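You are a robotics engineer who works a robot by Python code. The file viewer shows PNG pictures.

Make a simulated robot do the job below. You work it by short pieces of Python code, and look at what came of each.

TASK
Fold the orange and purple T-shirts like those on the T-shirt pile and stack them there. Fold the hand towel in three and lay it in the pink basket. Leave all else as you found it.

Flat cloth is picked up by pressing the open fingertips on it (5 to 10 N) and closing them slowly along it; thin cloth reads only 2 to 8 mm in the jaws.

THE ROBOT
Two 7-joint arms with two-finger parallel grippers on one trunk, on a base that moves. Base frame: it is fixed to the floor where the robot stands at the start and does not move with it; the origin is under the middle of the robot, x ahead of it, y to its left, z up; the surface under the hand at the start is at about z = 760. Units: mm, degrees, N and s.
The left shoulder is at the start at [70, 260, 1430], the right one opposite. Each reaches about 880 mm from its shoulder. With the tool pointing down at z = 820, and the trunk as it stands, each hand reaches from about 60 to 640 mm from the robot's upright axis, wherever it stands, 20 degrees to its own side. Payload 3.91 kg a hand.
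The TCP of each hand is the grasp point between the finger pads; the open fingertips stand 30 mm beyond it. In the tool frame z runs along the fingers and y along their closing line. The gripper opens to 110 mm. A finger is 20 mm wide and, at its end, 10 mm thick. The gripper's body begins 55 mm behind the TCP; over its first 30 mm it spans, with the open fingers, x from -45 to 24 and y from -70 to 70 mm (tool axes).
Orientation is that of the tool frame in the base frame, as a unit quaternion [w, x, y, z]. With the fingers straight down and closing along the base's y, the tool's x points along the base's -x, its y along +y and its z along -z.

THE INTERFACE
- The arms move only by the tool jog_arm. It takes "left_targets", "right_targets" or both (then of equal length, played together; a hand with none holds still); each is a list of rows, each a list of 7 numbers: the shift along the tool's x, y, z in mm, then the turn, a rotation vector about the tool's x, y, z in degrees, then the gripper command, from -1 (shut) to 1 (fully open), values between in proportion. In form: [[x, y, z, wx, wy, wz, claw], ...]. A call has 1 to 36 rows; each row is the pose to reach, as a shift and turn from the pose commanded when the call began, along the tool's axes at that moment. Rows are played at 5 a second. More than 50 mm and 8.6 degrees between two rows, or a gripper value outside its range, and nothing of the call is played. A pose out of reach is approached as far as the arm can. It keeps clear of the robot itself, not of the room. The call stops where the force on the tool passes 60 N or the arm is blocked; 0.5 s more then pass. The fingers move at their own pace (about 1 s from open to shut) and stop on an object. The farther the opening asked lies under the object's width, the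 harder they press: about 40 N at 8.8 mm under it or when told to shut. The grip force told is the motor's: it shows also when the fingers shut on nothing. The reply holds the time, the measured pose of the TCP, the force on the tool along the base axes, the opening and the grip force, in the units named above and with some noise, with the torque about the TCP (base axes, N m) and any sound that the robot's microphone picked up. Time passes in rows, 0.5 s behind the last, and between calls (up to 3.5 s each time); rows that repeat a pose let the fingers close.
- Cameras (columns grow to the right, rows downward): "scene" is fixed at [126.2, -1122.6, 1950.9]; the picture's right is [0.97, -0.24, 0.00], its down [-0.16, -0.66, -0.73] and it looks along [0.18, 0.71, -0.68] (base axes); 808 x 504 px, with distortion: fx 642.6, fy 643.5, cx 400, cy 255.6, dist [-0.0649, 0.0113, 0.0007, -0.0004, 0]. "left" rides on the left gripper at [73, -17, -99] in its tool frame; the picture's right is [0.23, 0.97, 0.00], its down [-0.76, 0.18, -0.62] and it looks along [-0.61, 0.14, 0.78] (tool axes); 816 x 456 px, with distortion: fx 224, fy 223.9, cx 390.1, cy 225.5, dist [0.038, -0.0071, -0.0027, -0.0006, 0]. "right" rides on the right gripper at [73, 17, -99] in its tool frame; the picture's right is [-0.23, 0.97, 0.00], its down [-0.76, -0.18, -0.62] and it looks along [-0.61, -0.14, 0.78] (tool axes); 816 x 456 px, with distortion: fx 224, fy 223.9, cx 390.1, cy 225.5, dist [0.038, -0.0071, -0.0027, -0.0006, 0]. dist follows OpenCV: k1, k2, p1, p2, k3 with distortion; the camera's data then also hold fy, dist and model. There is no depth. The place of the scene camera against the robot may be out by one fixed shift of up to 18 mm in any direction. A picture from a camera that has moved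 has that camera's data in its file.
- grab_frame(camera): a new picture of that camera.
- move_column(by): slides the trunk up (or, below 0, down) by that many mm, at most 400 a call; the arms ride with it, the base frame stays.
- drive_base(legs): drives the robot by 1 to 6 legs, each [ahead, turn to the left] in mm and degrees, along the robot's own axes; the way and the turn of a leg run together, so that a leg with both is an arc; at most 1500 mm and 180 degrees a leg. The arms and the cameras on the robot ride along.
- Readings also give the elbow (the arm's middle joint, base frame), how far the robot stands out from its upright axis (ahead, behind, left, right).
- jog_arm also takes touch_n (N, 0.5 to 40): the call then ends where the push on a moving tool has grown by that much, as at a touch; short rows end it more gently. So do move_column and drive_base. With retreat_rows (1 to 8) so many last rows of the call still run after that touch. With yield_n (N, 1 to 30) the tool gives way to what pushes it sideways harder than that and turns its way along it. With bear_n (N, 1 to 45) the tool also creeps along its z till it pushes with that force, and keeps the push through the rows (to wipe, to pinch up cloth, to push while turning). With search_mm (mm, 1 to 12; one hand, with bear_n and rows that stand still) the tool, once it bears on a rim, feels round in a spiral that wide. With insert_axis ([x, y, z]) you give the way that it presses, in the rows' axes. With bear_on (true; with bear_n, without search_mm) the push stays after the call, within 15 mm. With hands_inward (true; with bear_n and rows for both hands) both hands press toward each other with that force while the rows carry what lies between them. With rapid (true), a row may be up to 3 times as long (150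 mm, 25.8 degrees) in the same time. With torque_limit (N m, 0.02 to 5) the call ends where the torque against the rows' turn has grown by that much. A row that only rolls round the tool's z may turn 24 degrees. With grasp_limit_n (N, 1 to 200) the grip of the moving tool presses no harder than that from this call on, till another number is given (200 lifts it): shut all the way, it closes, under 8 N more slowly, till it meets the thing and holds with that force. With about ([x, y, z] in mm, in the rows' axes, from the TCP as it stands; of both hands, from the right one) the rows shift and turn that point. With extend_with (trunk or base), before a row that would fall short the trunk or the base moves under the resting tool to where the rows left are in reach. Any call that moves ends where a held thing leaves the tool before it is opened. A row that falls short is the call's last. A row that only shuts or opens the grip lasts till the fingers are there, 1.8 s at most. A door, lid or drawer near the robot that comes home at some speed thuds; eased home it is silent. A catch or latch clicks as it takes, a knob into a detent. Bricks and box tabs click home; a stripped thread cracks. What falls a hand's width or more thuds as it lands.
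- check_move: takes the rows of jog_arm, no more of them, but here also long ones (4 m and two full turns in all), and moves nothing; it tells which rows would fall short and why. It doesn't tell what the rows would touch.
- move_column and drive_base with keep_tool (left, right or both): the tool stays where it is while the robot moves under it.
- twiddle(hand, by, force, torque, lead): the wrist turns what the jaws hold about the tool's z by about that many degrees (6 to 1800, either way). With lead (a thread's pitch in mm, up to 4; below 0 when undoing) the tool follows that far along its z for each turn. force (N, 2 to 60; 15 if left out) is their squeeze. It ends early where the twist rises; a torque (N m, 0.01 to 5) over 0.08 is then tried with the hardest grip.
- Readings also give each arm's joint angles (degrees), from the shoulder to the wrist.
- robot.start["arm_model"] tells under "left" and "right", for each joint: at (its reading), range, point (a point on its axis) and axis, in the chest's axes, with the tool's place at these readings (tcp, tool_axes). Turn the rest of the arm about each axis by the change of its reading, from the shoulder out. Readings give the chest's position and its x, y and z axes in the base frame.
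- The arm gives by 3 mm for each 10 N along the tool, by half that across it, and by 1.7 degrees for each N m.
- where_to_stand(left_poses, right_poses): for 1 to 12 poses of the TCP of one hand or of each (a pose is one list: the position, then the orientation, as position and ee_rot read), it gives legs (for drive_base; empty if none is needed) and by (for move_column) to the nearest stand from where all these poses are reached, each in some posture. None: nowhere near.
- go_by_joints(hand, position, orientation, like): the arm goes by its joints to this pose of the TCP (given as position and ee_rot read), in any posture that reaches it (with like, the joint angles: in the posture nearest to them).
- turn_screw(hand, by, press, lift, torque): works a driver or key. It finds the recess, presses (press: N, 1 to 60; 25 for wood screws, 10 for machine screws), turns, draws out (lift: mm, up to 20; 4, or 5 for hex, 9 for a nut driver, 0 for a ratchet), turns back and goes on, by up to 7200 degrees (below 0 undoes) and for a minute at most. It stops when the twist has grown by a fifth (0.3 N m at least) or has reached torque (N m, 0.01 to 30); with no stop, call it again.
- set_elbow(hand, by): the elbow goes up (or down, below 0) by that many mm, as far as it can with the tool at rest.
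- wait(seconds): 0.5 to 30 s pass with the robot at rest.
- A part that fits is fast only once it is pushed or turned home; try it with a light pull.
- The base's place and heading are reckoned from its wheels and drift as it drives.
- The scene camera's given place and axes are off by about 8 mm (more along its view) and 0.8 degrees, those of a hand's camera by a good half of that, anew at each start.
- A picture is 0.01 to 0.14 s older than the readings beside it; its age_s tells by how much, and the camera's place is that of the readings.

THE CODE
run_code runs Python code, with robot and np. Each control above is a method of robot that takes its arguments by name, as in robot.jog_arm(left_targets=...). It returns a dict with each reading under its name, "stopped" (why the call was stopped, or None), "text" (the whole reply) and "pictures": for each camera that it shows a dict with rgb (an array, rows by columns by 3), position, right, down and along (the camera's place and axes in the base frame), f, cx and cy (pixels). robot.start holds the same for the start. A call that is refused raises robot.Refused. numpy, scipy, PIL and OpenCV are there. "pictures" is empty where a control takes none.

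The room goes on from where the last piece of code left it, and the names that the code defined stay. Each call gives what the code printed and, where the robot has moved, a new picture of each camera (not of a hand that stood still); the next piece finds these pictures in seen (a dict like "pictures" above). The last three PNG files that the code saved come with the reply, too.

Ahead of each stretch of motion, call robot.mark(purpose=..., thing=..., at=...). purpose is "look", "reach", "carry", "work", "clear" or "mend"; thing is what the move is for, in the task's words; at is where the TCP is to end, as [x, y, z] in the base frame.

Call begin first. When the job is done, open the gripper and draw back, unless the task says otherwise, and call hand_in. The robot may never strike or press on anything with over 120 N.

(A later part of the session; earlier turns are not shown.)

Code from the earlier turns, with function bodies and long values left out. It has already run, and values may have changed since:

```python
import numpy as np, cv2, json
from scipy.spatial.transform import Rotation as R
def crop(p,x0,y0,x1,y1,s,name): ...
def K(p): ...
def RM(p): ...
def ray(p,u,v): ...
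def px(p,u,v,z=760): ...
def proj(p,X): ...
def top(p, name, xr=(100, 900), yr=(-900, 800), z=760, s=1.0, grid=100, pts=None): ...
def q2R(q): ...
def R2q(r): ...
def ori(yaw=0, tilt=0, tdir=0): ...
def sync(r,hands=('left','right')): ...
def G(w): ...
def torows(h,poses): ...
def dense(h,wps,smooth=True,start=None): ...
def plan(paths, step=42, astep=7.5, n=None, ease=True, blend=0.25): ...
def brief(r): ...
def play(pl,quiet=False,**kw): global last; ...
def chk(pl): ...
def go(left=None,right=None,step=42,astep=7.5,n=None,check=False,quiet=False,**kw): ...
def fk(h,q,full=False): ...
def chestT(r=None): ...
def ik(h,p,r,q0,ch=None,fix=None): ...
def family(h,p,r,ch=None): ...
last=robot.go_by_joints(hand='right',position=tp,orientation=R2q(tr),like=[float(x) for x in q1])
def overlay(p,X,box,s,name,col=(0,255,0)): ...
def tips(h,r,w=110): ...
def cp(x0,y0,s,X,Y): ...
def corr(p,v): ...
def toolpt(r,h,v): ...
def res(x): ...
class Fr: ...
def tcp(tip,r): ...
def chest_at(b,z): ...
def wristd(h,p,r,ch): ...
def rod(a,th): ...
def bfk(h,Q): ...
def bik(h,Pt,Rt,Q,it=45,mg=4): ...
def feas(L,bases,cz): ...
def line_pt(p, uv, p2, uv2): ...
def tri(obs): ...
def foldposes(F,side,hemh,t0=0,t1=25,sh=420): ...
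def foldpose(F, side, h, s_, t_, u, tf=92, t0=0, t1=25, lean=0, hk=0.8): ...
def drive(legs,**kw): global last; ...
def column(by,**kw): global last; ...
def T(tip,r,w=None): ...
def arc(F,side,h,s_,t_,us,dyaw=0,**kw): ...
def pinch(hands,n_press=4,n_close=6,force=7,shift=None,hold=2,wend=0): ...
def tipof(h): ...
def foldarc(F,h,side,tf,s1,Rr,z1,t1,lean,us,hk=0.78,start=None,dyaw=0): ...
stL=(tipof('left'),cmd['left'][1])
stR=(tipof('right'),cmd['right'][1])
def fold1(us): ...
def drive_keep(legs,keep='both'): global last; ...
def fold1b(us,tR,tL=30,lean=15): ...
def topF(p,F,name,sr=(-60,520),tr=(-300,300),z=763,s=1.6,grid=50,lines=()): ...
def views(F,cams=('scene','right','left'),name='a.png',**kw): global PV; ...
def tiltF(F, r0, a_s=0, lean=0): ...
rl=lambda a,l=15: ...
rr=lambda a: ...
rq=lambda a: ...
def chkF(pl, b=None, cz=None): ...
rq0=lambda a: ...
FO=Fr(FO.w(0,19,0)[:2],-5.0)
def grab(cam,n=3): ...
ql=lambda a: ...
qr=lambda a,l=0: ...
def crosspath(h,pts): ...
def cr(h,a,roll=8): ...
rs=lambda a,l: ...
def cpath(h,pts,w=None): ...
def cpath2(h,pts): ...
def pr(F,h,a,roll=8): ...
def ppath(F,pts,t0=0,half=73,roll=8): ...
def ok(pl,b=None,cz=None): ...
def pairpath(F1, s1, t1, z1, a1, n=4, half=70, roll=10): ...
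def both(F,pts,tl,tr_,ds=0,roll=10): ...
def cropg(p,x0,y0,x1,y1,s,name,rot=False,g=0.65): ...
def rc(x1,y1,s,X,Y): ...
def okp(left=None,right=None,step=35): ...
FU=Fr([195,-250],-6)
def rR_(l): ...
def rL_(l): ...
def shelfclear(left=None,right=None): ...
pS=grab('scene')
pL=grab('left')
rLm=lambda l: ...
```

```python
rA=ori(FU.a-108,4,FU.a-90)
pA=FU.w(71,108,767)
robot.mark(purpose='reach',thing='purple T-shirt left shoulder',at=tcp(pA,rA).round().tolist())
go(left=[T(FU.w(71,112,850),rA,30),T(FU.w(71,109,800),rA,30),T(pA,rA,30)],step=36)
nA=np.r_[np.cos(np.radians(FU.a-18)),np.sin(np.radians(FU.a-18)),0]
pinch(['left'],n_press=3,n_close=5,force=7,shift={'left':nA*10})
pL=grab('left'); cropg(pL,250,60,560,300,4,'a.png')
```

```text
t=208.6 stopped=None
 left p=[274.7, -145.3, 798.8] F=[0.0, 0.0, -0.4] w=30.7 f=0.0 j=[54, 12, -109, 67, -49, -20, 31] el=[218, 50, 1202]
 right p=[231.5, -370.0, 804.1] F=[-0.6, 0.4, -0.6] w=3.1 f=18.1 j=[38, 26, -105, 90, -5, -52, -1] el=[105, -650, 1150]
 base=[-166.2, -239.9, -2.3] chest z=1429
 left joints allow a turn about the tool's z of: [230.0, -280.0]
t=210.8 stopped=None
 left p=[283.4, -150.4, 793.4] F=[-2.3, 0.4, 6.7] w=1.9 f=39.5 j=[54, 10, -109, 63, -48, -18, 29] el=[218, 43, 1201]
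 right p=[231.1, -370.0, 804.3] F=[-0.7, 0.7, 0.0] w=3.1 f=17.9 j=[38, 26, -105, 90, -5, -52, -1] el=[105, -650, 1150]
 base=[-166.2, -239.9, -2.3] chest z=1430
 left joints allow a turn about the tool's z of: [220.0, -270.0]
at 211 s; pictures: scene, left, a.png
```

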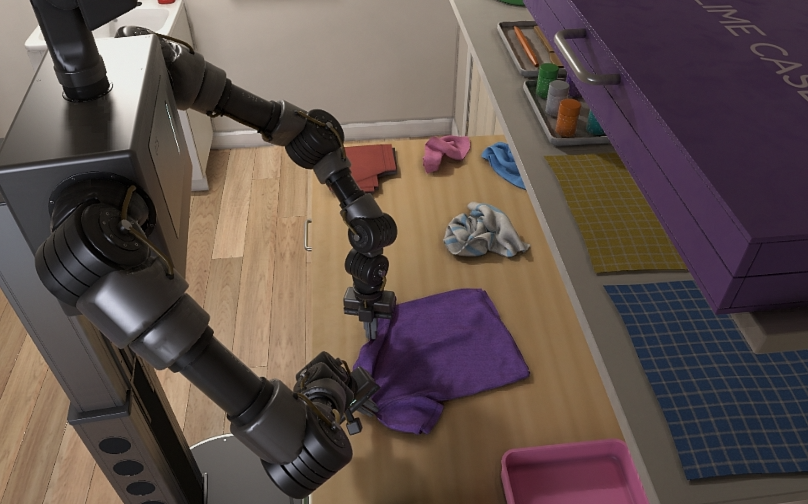

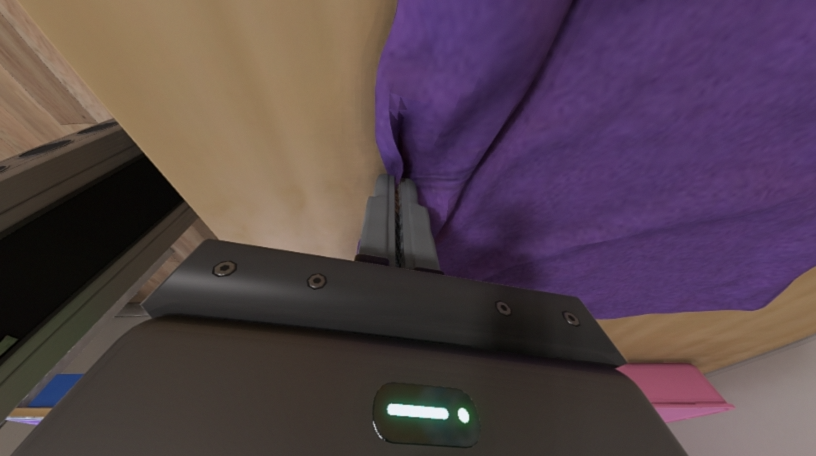

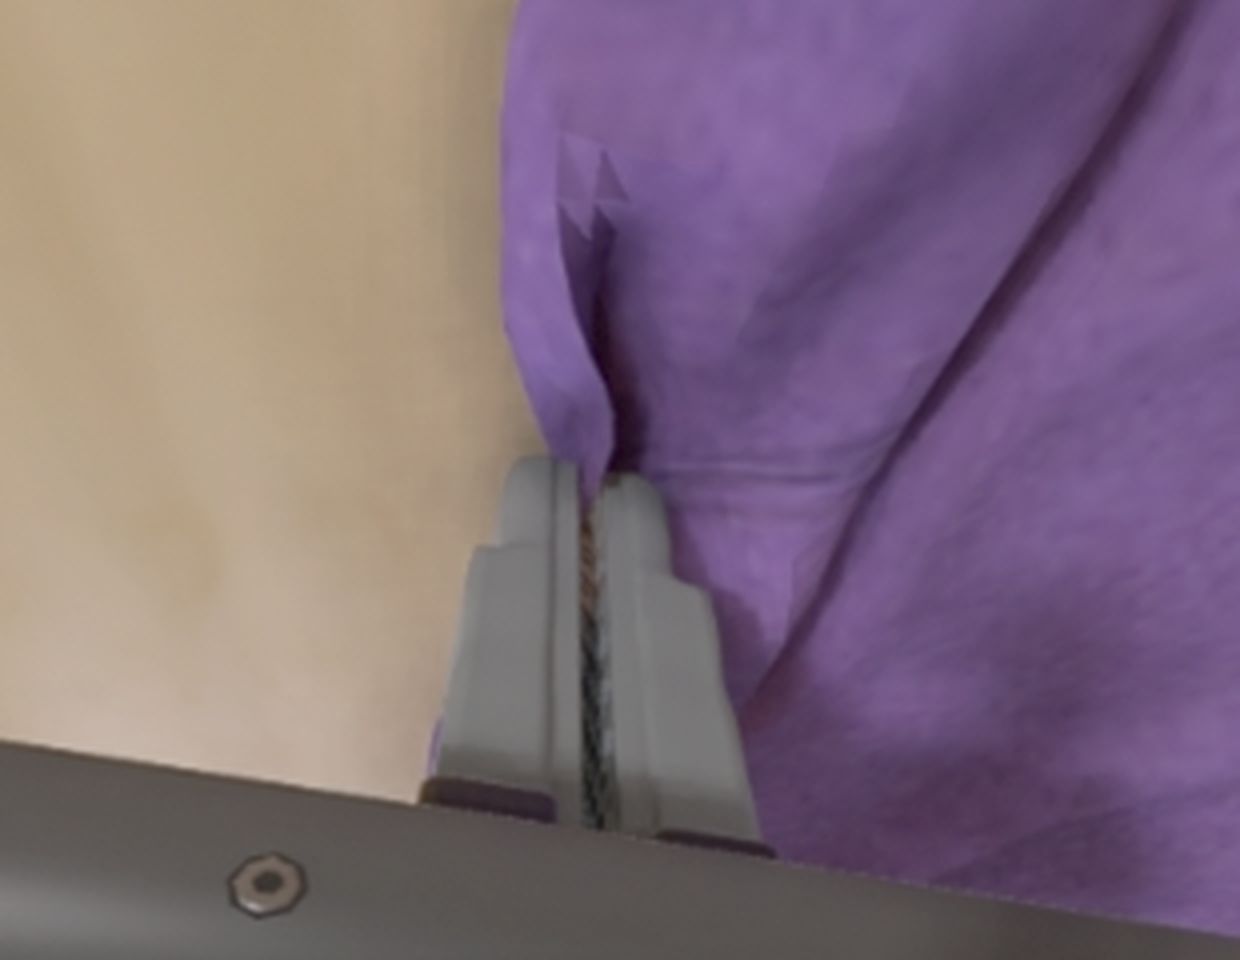

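```python
def sh(pts):
    return ([T(FU.w(q[0],q[3],q[1]),rLm(q[2])) for q in pts],[T(FU.w(q[0],-q[3],q[1]),rR_(q[2])) for q in pts])
up=[(90,850,25,110),(190,990,38,113),(310,1120,52,115),(370,1190,62,116)]
L,Rr=sh(up); print(okp(L,Rr),shelfclear(L,Rr))
for extra in [[(450,1180,68,116),(455,1145,65,116)],[(450,1180,75,116),(455,1145,72,116)],[(435,1180,68,116),(440,1145,65,116)]]:
    L,Rr=sh(up+extra); print(okp(L,Rr),shelfclear(L,Rr))
```

```text
ok {'left': 77, 'right': 69}
ok {'left': 74, 'right': 69}
ok {'left': 81, 'right': 77}
ok {'left': 82, 'right': 76}
at 211 s; pictures: scene
```

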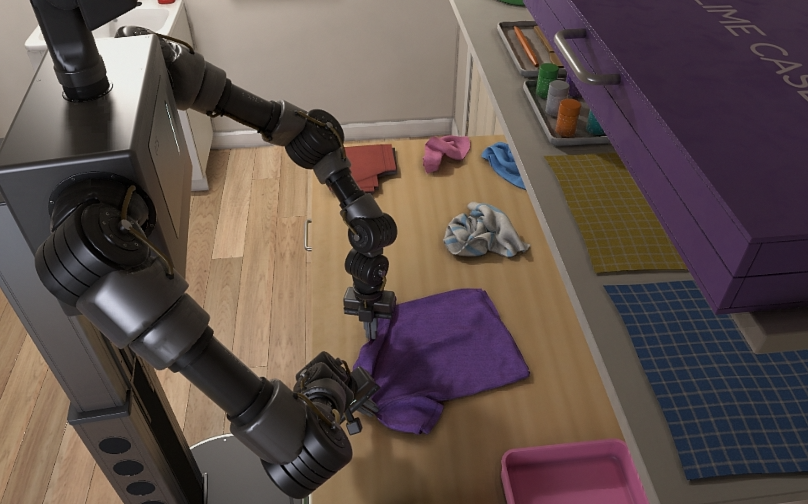

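```python
L,Rr=sh(up)
robot.mark(purpose='work',thing='purple T-shirt: lift by both shoulders',at=L[-1][0].round().tolist())
go(left=L,right=Rr,step=40)
pS=grab('scene'); crop(pS,330,80,640,400,3,'a.png')
```

```text
t=214.5 stopped=None
 left p=[555.0, -159.3, 1202.0] F=[0.2, -0.7, 0.3] w=1.9 f=40.2 j=[83, 32, -99, 92, -17, -31, 9] el=[257, 180, 1383]
 right p=[523.3, -414.1, 1205.9] F=[0.4, 0.3, -0.8] w=3.1 f=17.5 j=[66, 36, -72, 100, -28, -43, 1] el=[186, -715, 1309]
 base=[-166.2, -239.9, -2.3] chest z=1428
 left joints allow a turn about the tool's z of: [210.0, -250.0] | right joints allow a turn about the tool's z of: [250.0, -210.0]
at 215 s; pictures: scene, right, left, a.png
```

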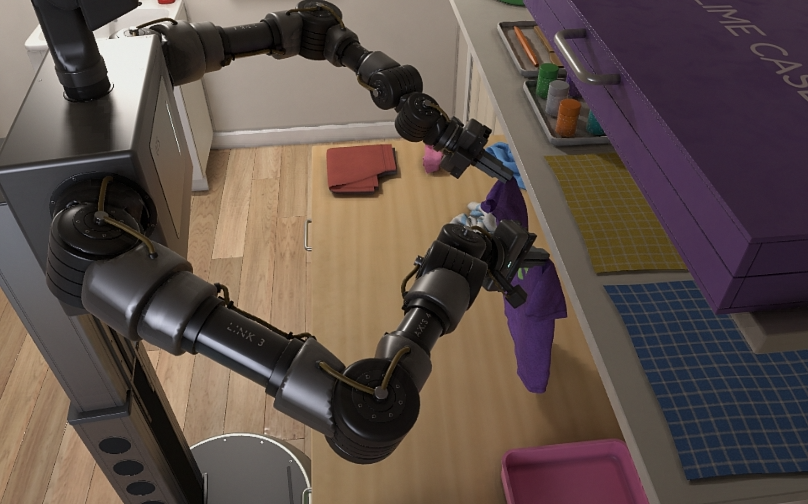

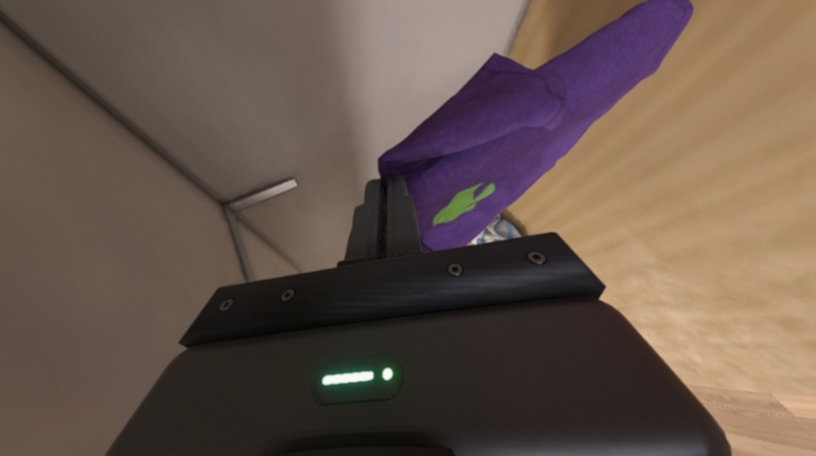

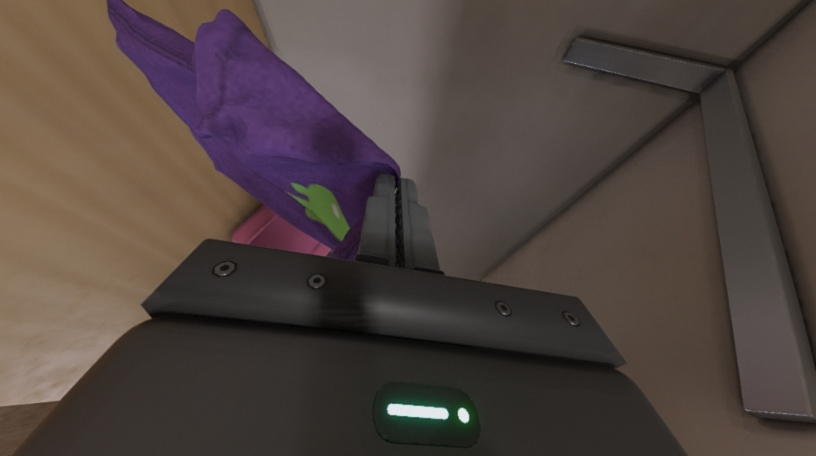

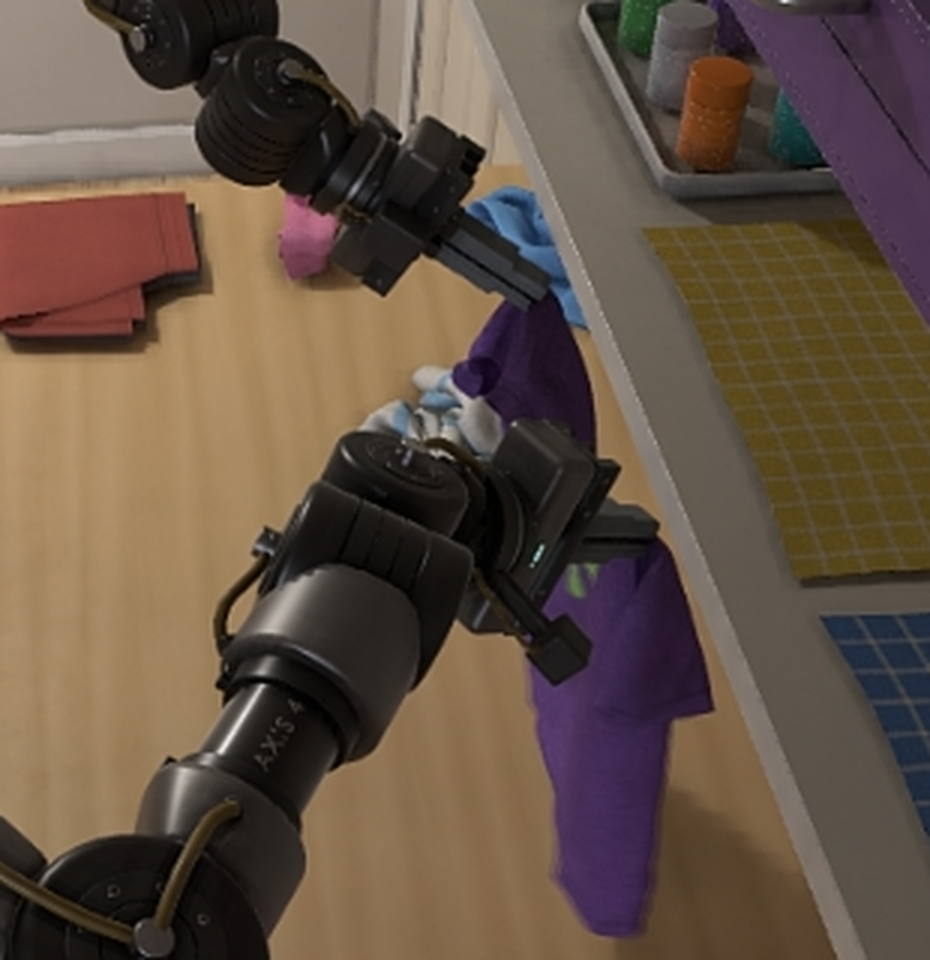

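```python
pS=grab('scene'); pR=grab('right'); pL=grab('left')
cropg(pR,360,0,720,270,3,'b.png'); cropg(pL,80,0,440,270,3,'c.png'); cropg(pS,470,160,600,410,4,'a.png')
```

```text
at 219 s; pictures: b.png, c.png, a.png
```

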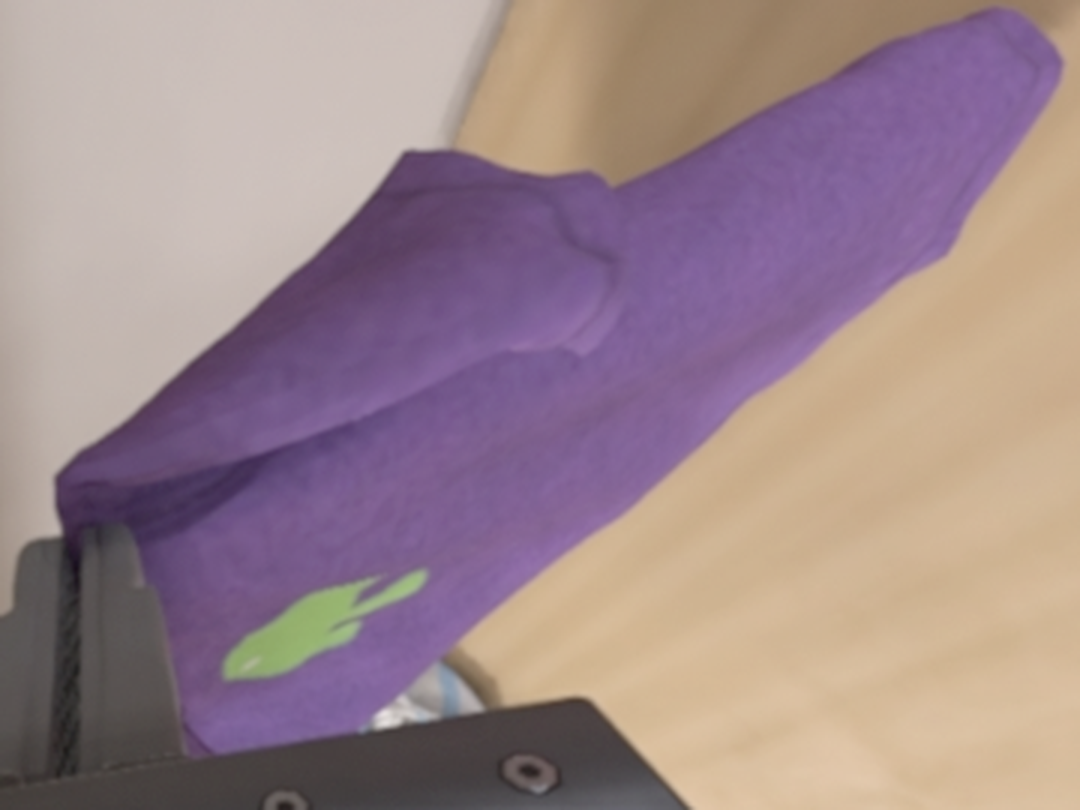

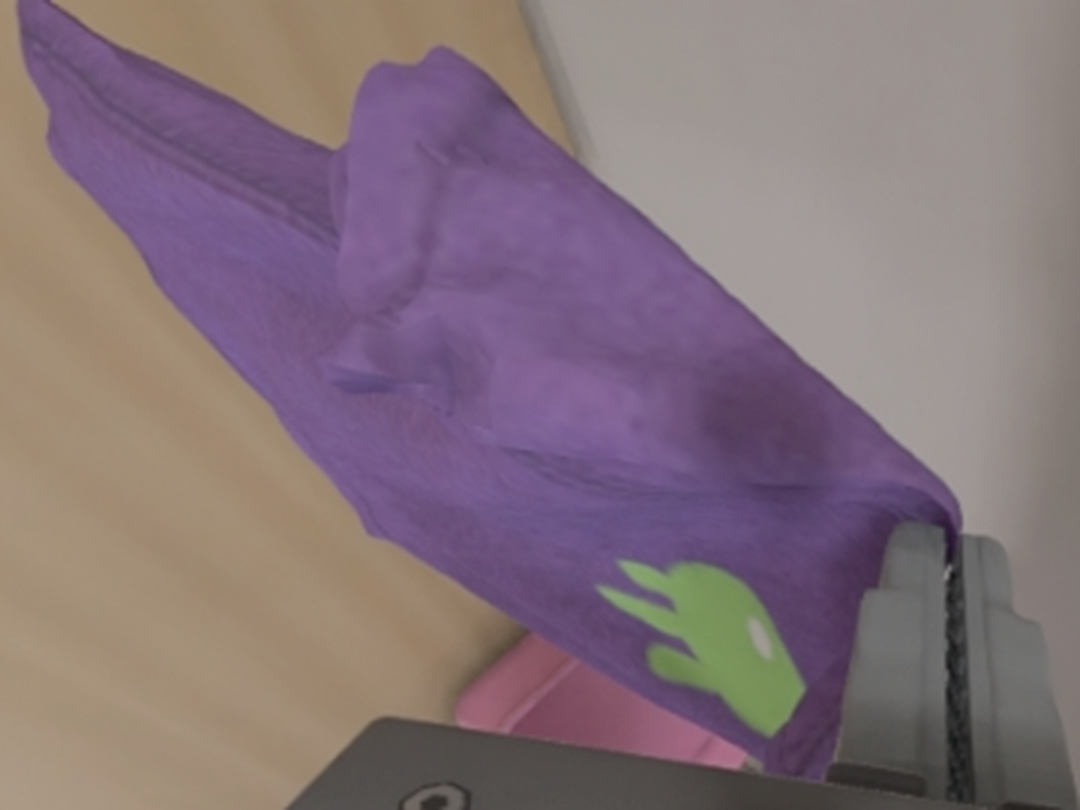

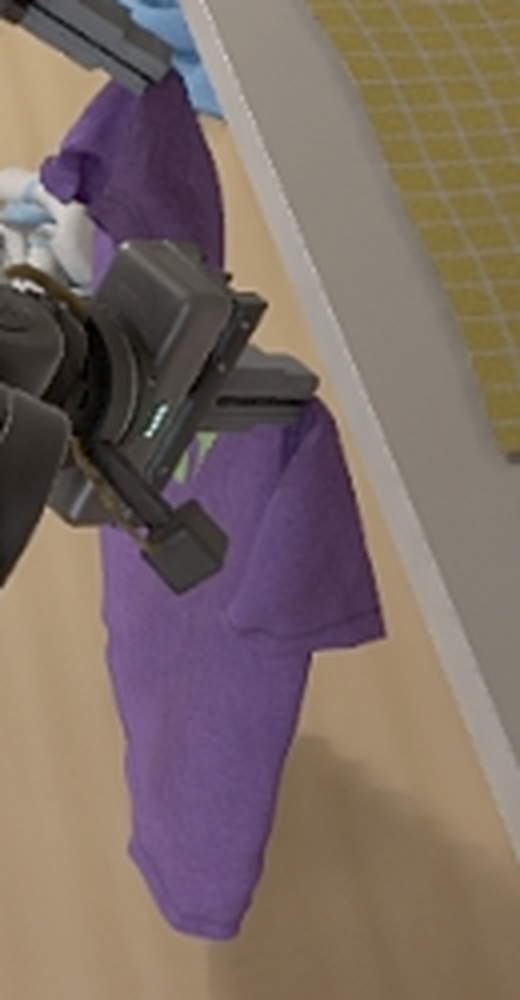

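```python
X,e=tri([(pS,cp(470,160,4,215,938)),(pR,cp(360,0,3,1035,25))]); print(FU.l(X),X[2],e)
X,e=tri([(pS,cp(470,160,4,385,636)),(pR,cp(360,0,3,405,150))]); print(FU.l(X),X[2],e)
dn=[(435,1180,68,117),(448,1150,66,117),(425,1118,62,117),(330,1035,52,117),(220,930,42,117),(120,835,32,117),(70,793,27,117),(45,778,25,117)]
L,Rr=sh(dn); print(okp(L,Rr),shelfclear(L,Rr))
```

```text
[ 385.21167299 -132.07247351] 799.3738887921266 [0.020958778739748544, 0.014115118737742422]
[ 432.92851682 -139.29519729] 1044.6582384804924 [0.06413020136485487, 0.10996037866586743]
ok {'left': 74, 'right': 69}
at 219 s; pictures: scene
```

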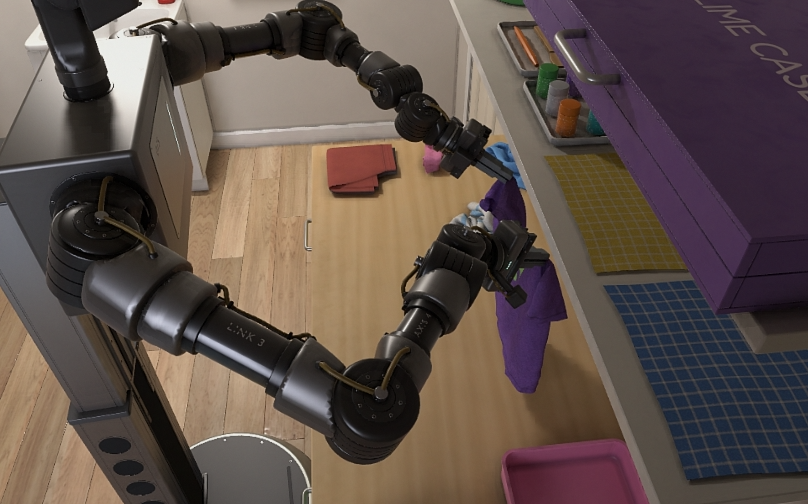

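```python
robot.mark(purpose='work',thing='purple T-shirt: lay out flat, face down',at=L[-1][0].round().tolist())
go(left=L,right=Rr,step=30)
views(FU,cams=('scene','left','right'),sr=(-60,500),tr=(-300,300),s=1.1)
```

```text
t=223.8 stopped=None
 left p=[241.9, -129.9, 804.5] F=[-0.3, -0.1, 0.2] w=1.9 f=40.1 j=[48, 25, -116, 90, -11, -46, 8] el=[176, 141, 1180]
 right p=[215.6, -377.3, 804.6] F=[-0.7, -0.1, -0.4] w=3.1 f=17.8 j=[33, 29, -95, 93, -10, -54, -6] el=[75, -663, 1136]
 base=[-166.2, -239.9, -2.3] chest z=1428
 left joints allow a turn about the tool's z of: [200.0, -280.0] | right joints allow a turn about the tool's z of: [220.0, -220.0]
at 224 s; pictures: scene, right, left, a.png
```

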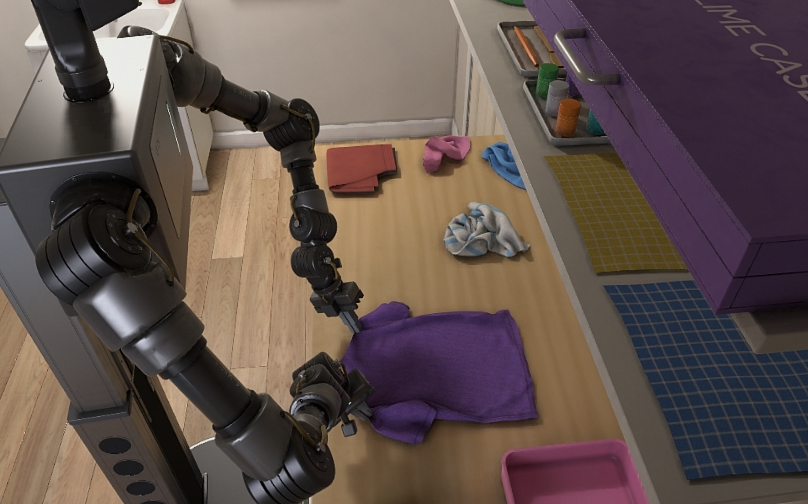

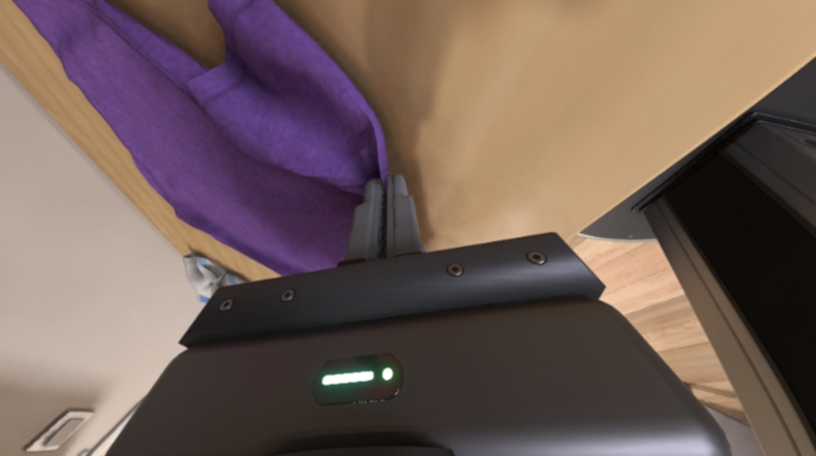

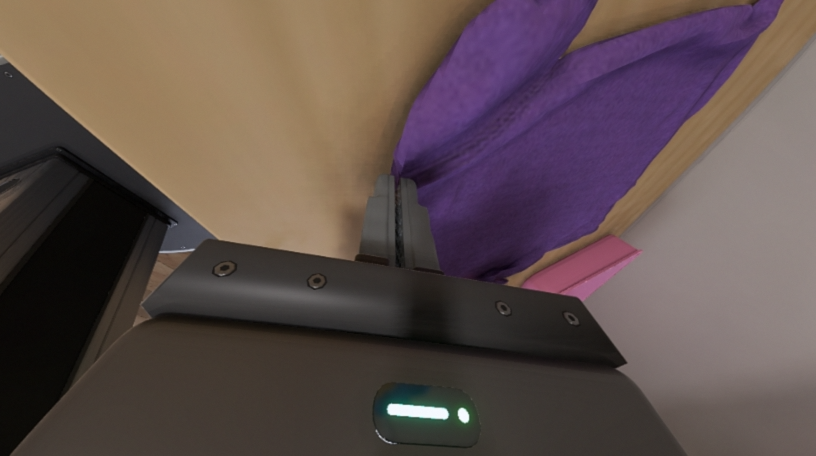

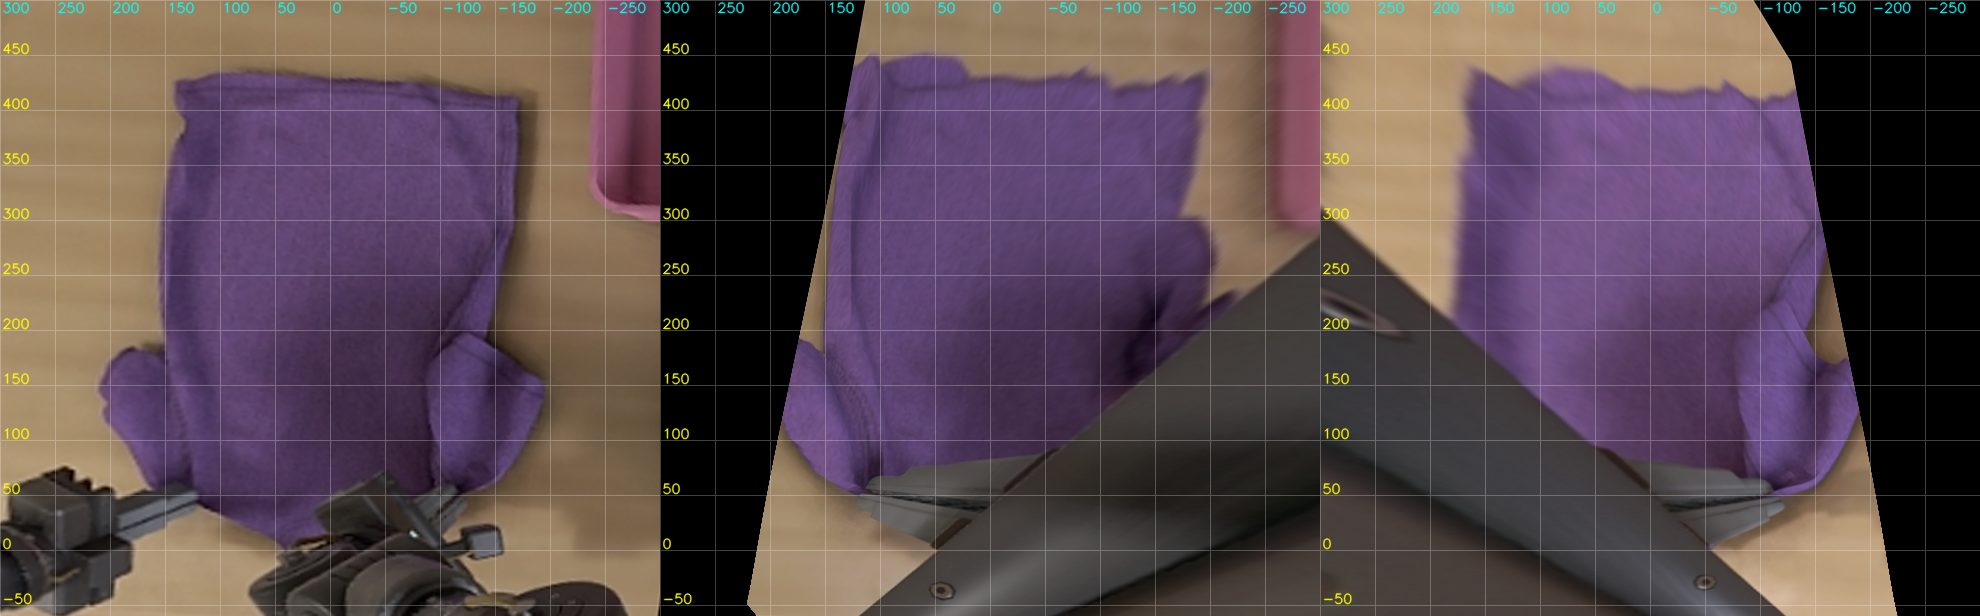

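```python
pS=PV['scene']; cropg(pS,330,280,480,460,6,'a.png')
cropg(PV['left'],380,0,800,300,3,'b.png'); cropg(PV['right'],0,0,420,300,3,'c.png')
```

```text
at 224 s; pictures: a.png, b.png, c.png
```

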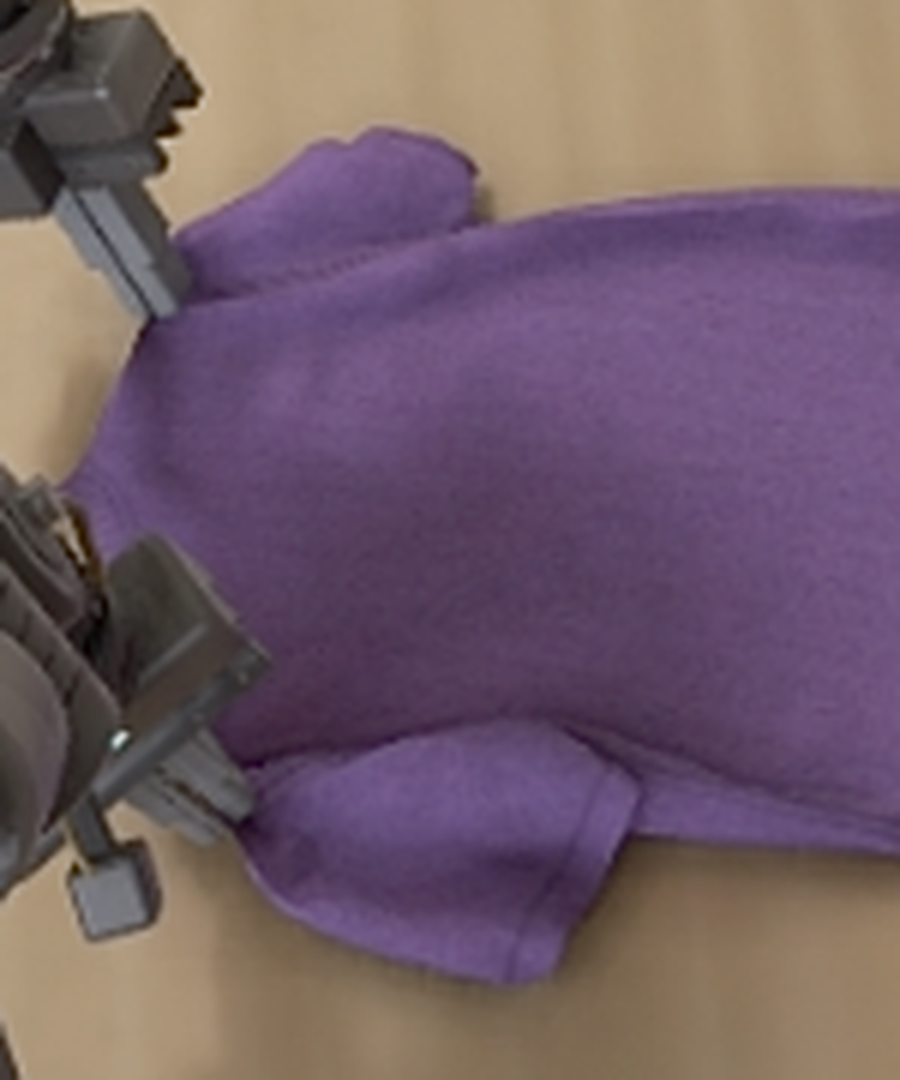

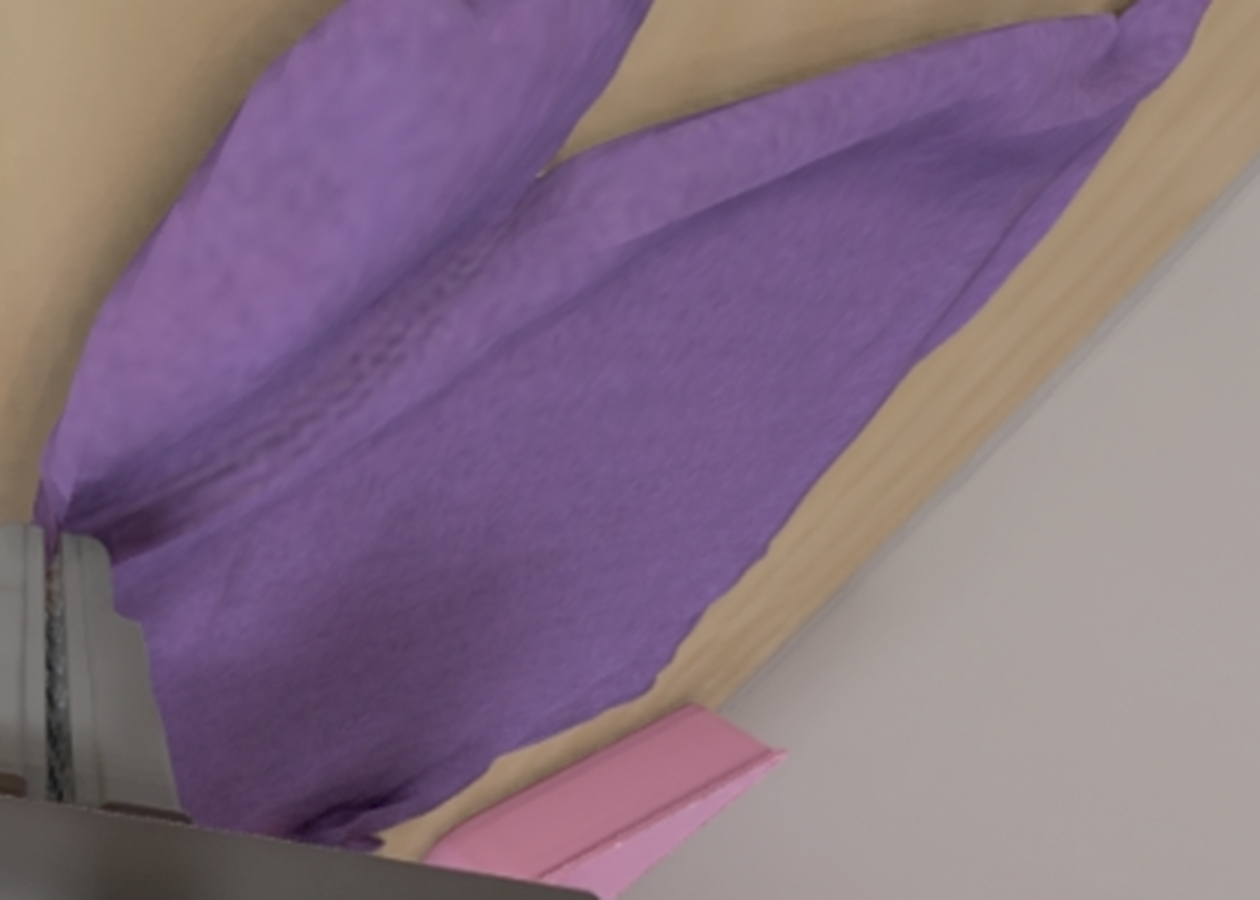

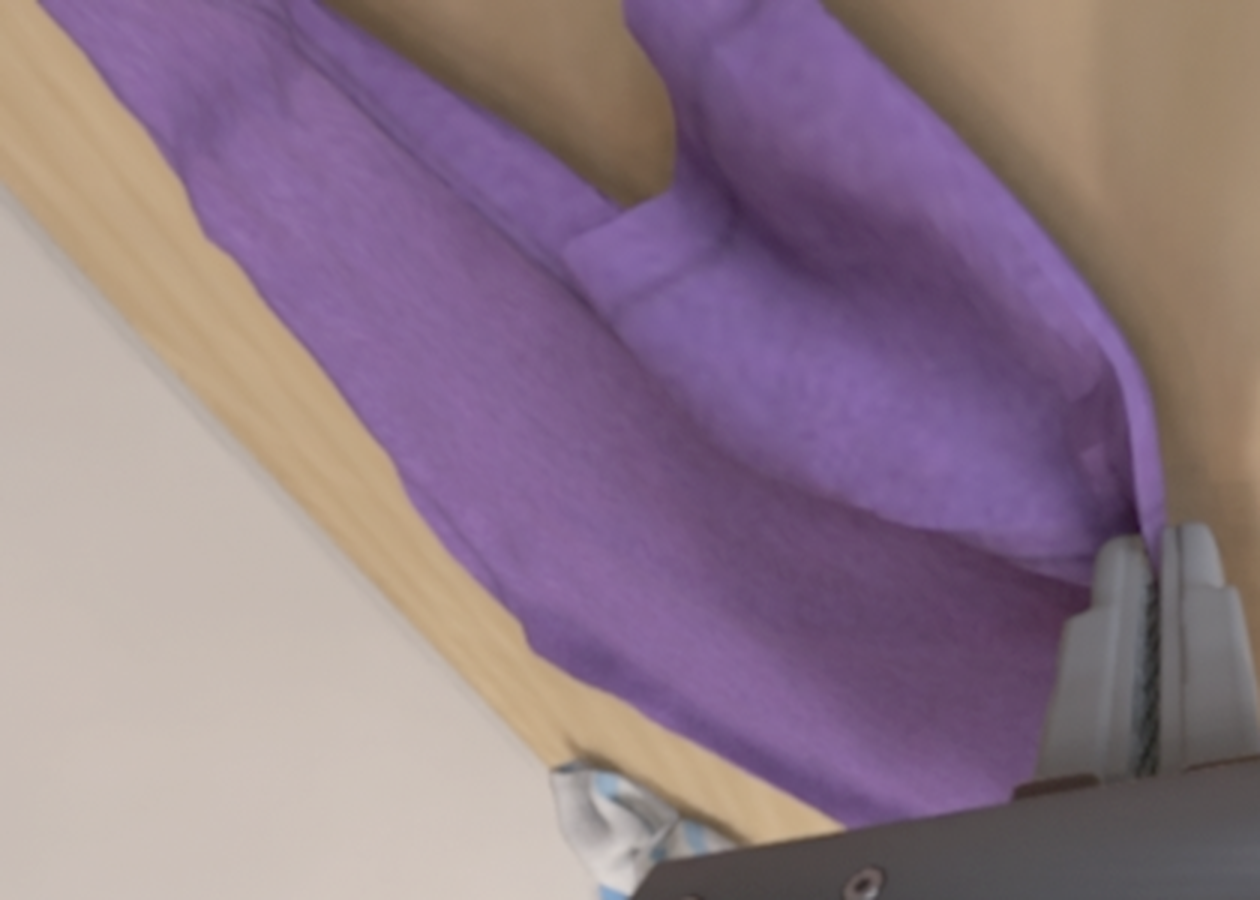

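```python
rAo=ori(FU.a-90-20,0); rBo=ori(FU.a+90+20,0)
L=[T(FU.w(42,117,774),rLm(24),12),T(FU.w(36,122,790),rLm(20),26),T(FU.w(15,160,880),rLm(10),34),T(FU.w(-5,235,1000),rAo,34)]
Rr=[T(FU.w(42,-117,774),rR_(24),12),T(FU.w(36,-122,790),rR_(20),26),T(FU.w(15,-150,880),rR_(10),34),T(FU.w(-5,-190,1000),rBo,34)]
print(okp(L,Rr))
print(FU.w(-200,0,0), last['robot x, y, heading'])
```

```text
ok
[  -3.90437907 -229.09430735    0.        ] [-166.2, -239.9, -2.3]
at 224 s; pictures: scene
```

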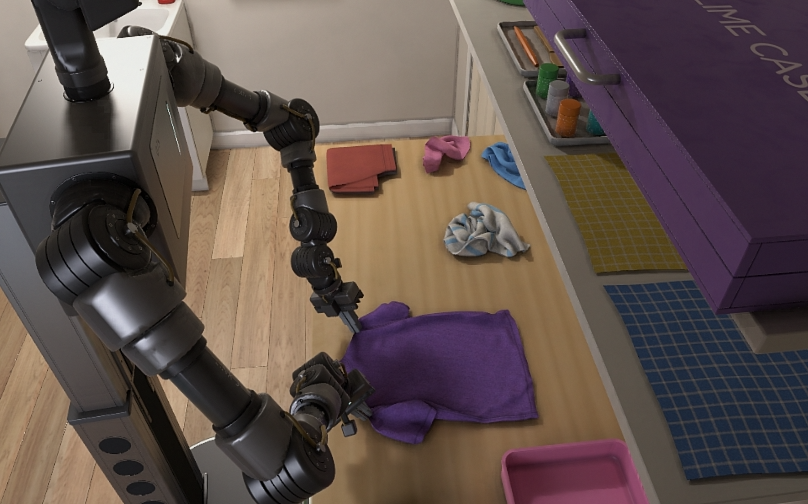

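```python
import types
names=[k for k,v in globals().items() if isinstance(v,types.FunctionType) and not k.startswith('_')]
def desc(r,F=None):
    F=F or FU
    M=r.as_matrix(); f=lambda v:np.round([v[:2]@F.es,v[:2]@F.et,v[2]],2).tolist()
    return 'x%s y%s z%s'%(f(M[:,0]),f(M[:,1]),f(M[:,2]))
for k in ('rr0','rl0','r1'):
    v=globals().get(k); 
    if isinstance(v,R): print(k,desc(v,FO))
print('stL',FO.l(stL[0]),desc(stL[1],FO)); print('stR',FO.l(stR[0]),desc(stR[1],FO))
def P1(h,wp): return {h:[wp]}
for b in [(-16,-246,-2.3),(-16,-255,-6),(-16,-262,-12),(-16,-265,-18)]:
    print(b)
    for nm,h,tip,r in [
      ('R hem vert, close s','left',FU.w(402,-158,763),ori(FU.a-90)),
      ('R hem roll25, close s','left',FU.w(402,-158,763),tiltF(FU,ori(FU.a-90),-25,0)),
      ('R hem roll25 l10, close s','left',FU.w(402,-158,763),tiltF(FU,ori(FU.a-90),-25,10)),
      ('R hem lean25, close t','left',FU.w(402,-158,763),tiltF(FU,ori(FU.a),0,25)),
      ('R hem lean25, close t180','left',FU.w(402,-158,763),tiltF(FU,ori(FU.a-180),0,25)),
      ('R slv end','right',FU.w(135,40,778),tiltF(FU,ori(FU.a+205),-10,0)),
      ('L hem roll25','right',FU.w(415,135,763),tiltF(FU,ori(FU.a+90),25,0)),
      ('L slv end','left',FU.w(135,-50,778),tiltF(FU,ori(FU.a-205),10,0)),
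      ]:
        print('   ',nm,ok({h:[T(tip,r,30)]},b,1330))
```

```text
rr0 x[0.0, -1.0, -0.0] y[-1.0, -0.0, 0.0] z[0.0, 0.0, -1.0]
rl0 x[0.91, -0.42, 0.0] y[-0.42, -0.91, 0.0] z[0.0, 0.0, -1.0]
r1 x[0.89, 0.46, -0.0] y[0.46, -0.89, 0.0] z[0.0, 0.0, -1.0]
stL [ 413.18723101 -150.03974735] x[-0.01, 1.0, -0.0] y[1.0, 0.01, 0.0] z[0.0, -0.0, -1.0]
stR [ 126.53283865 -229.62617421] x[0.36, -0.93, -0.0] y[-0.93, -0.36, 0.0] z[-0.0, 0.0, -1.0]
(-16, -246, -2.3)
    R hem vert, close s L:1
    R hem roll25, close s L:1
    R hem roll25 l10, close s L:1
    R hem lean25, close t L:1
    R hem lean25, close t180 L:1
    R slv end ok
    L hem roll25 R:1
    L slv end L:1
(-16, -255, -6)
    R hem vert, close s L:1
    R hem roll25, close s L:1
    R hem roll25 l10, close s L:1
    R hem lean25, close t L:1
    R hem lean25, close t180 L:1
    R slv end R:1
    L hem roll25 R:1
    L slv end ok
(-16, -262, -12)
    R hem vert, close s L:1
    R hem roll25, close s L:1
    R hem roll25 l10, close s ok
    R hem lean25, close t ok
    R hem lean25, close t180 ok
    R slv end R:1
    L hem roll25 R:1
    L slv end ok
(-16, -265, -18)
    R hem vert, close s L:1
    R hem roll25, close s ok
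    R hem roll25 l10, close s ok
    R hem lean25, close t ok
    R hem lean25, close t180 ok
    R slv end R:1
    L hem roll25 R:1
    L slv end ok
at 224 s; pictures: scene
```

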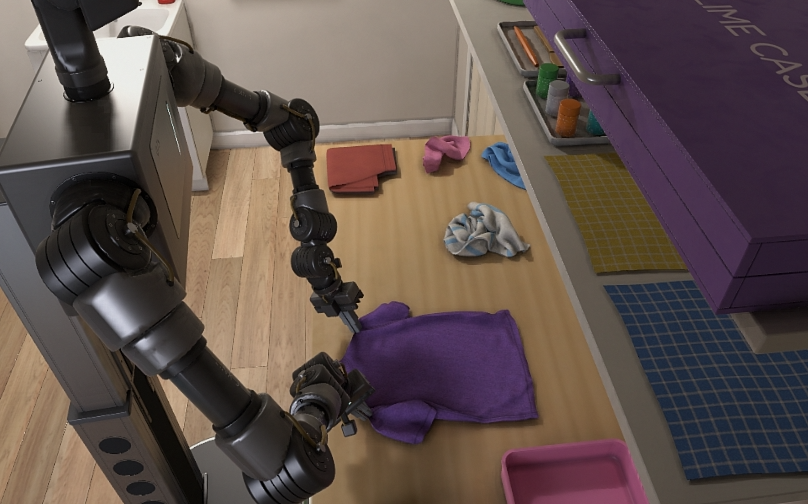

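```python
import time
t0_=time.time()
def standF(F,s,t,hd): p=F.w(s,t,0); return (p[0],p[1],F.a+hd)
for cz in (1330,1290):
  for sb in (-230,-200,-170):
    for hd in (-8,-14,-20):
        b=standF(FU,sb,0,hd); out=[]
        for nm,h,tip,r in [
          ('hem20','left',FU.w(405,-142,763),tiltF(FU,ori(FU.a-90),-20,0)),
          ('hem30','left',FU.w(405,-142,763),tiltF(FU,ori(FU.a-90),-30,0)),
          ('hemT25','left',FU.w(405,-142,763),tiltF(FU,ori(FU.a),0,25)),
          ('cuff','right',FU.w(135,-215,763),tiltF(FU,ori(FU.a+205),0,0)),
          ('e15','right',FU.w(135,15,790),tiltF(FU,ori(FU.a+195),0,0)),
          ('e50','right',FU.w(135,50,778),tiltF(FU,ori(FU.a+195),0,0)),
          ('e50t','right',FU.w(135,50,778),tiltF(FU,ori(FU.a+195),15,0)),
          ]:
            out.append(nm+':'+('ok' if ok({h:[T(tip,r,30)]},b,cz)=='ok' else '--'))
        print(cz,sb,hd,' '.join(out))
print(time.time()-t0_)
```

```text
1330 -230 -8 hem20:-- hem30:-- hemT25:-- cuff:ok e15:ok e50:-- e50t:--
1330 -230 -14 hem20:ok hem30:ok hemT25:ok cuff:ok e15:-- e50:-- e50t:--
1330 -230 -20 hem20:ok hem30:ok hemT25:ok cuff:ok e15:-- e50:-- e50t:--
1330 -200 -8 hem20:-- hem30:ok hemT25:ok cuff:ok e15:ok e50:-- e50t:--
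1330 -200 -14 hem20:ok hem30:ok hemT25:ok cuff:ok e15:-- e50:-- e50t:--
1330 -200 -20 hem20:ok hem30:ok hemT25:ok cuff:ok e15:-- e50:-- e50t:--
1330 -170 -8 hem20:ok hem30:ok hemT25:ok cuff:ok e15:ok e50:-- e50t:ok
1330 -170 -14 hem20:ok hem30:ok hemT25:ok cuff:ok e15:ok e50:-- e50t:ok
1330 -170 -20 hem20:ok hem30:ok hemT25:ok cuff:ok e15:ok e50:-- e50t:--
1290 -230 -8 hem20:-- hem30:ok hemT25:ok cuff:ok e15:ok e50:-- e50t:ok
1290 -230 -14 hem20:ok hem30:ok hemT25:ok cuff:ok e15:-- e50:-- e50t:--
1290 -230 -20 hem20:ok hem30:ok hemT25:ok cuff:ok e15:-- e50:-- e50t:--
1290 -200 -8 hem20:ok hem30:ok hemT25:ok cuff:ok e15:ok e50:-- e50t:ok
1290 -200 -14 hem20:ok hem30:ok hemT25:ok cuff:ok e15:-- e50:-- e50t:--
1290 -200 -20 hem20:ok hem30:ok hemT25:ok cuff:ok e15:-- e50:-- e50t:--
1290 -170 -8 hem20:ok hem30:ok hemT25:ok cuff:ok e15:ok e50:-- e50t:ok
1290 -170 -14 hem20:ok hem30:ok hemT25:ok cuff:ok e15:ok e50:-- e50t:ok
1290 -170 -20 hem20:ok hem30:ok hemT25:ok cuff:ok e15:ok e50:-- e50t:ok
24.061057567596436
at 224 s; pictures: scene
```

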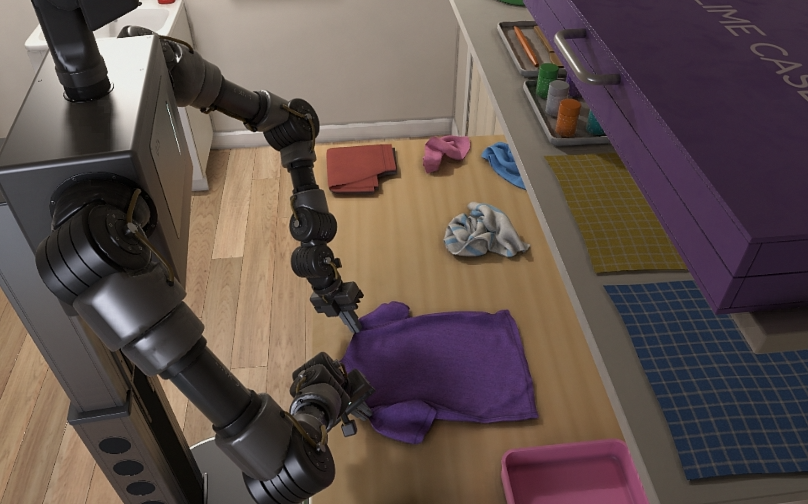

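```python
for cz in (1310,1270):
  for sb in (-170,-145,-120):
    for hd in (0,-5):
        b=standF(FU,sb,0,hd); out=[]
        for nm,h,tip,r in [
          ('hem10','left',FU.w(405,-142,763),tiltF(FU,ori(FU.a-90),-10,0)),
          ('hem20','left',FU.w(405,-142,763),tiltF(FU,ori(FU.a-90),-20,0)),
          ('hem30','left',FU.w(405,-142,763),tiltF(FU,ori(FU.a-90),-30,0)),
          ('hemT20','left',FU.w(405,-142,763),tiltF(FU,ori(FU.a),0,20)),
          ('cuff','right',FU.w(135,-215,763),tiltF(FU,ori(FU.a+205),0,0)),
          ('top','right',FU.w(135,-85,870),tiltF(FU,ori(FU.a+200),-5,0)),
          ('e15','right',FU.w(135,15,790),tiltF(FU,ori(FU.a+195),-10,0)),
          ('e50','right',FU.w(135,50,778),tiltF(FU,ori(FU.a+195),0,0)),
          ]:
            out.append(nm+':'+('ok' if ok({h:[T(tip,r,30)]},b,cz)=='ok' else '--'))
        print(cz,sb,hd,' '.join(out))
print([ (k,v) for k,v in last.items() if 'stand' in k])
```

```text
1310 -170 0 hem10:-- hem20:-- hem30:-- hemT20:-- cuff:ok top:ok e15:ok e50:ok
1310 -170 -5 hem10:-- hem20:ok hem30:ok hemT20:ok cuff:ok top:ok e15:ok e50:--
1310 -145 0 hem10:-- hem20:-- hem30:ok hemT20:-- cuff:ok top:ok e15:ok e50:ok
1310 -145 -5 hem10:-- hem20:ok hem30:ok hemT20:ok cuff:ok top:ok e15:ok e50:ok
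1310 -120 0 hem10:-- hem20:ok hem30:ok hemT20:-- cuff:ok top:ok e15:ok e50:ok
1310 -120 -5 hem10:ok hem20:ok hem30:ok hemT20:ok cuff:ok top:ok e15:ok e50:ok
1270 -170 0 hem10:-- hem20:-- hem30:ok hemT20:-- cuff:ok top:ok e15:ok e50:ok
1270 -170 -5 hem10:-- hem20:ok hem30:ok hemT20:ok cuff:ok top:ok e15:ok e50:ok
1270 -145 0 hem10:-- hem20:ok hem30:ok hemT20:-- cuff:ok top:ok e15:ok e50:ok
1270 -145 -5 hem10:ok hem20:ok hem30:ok hemT20:ok cuff:ok top:ok e15:ok e50:ok
1270 -120 0 hem10:-- hem20:ok hem30:ok hemT20:-- cuff:ok top:ok e15:ok e50:ok
1270 -120 -5 hem10:ok hem20:ok hem30:ok hemT20:ok cuff:ok top:ok e15:ok e50:ok
[('stands out', [437.0, 284.0, 474.0, 484.0])]
at 224 s; pictures: scene
```

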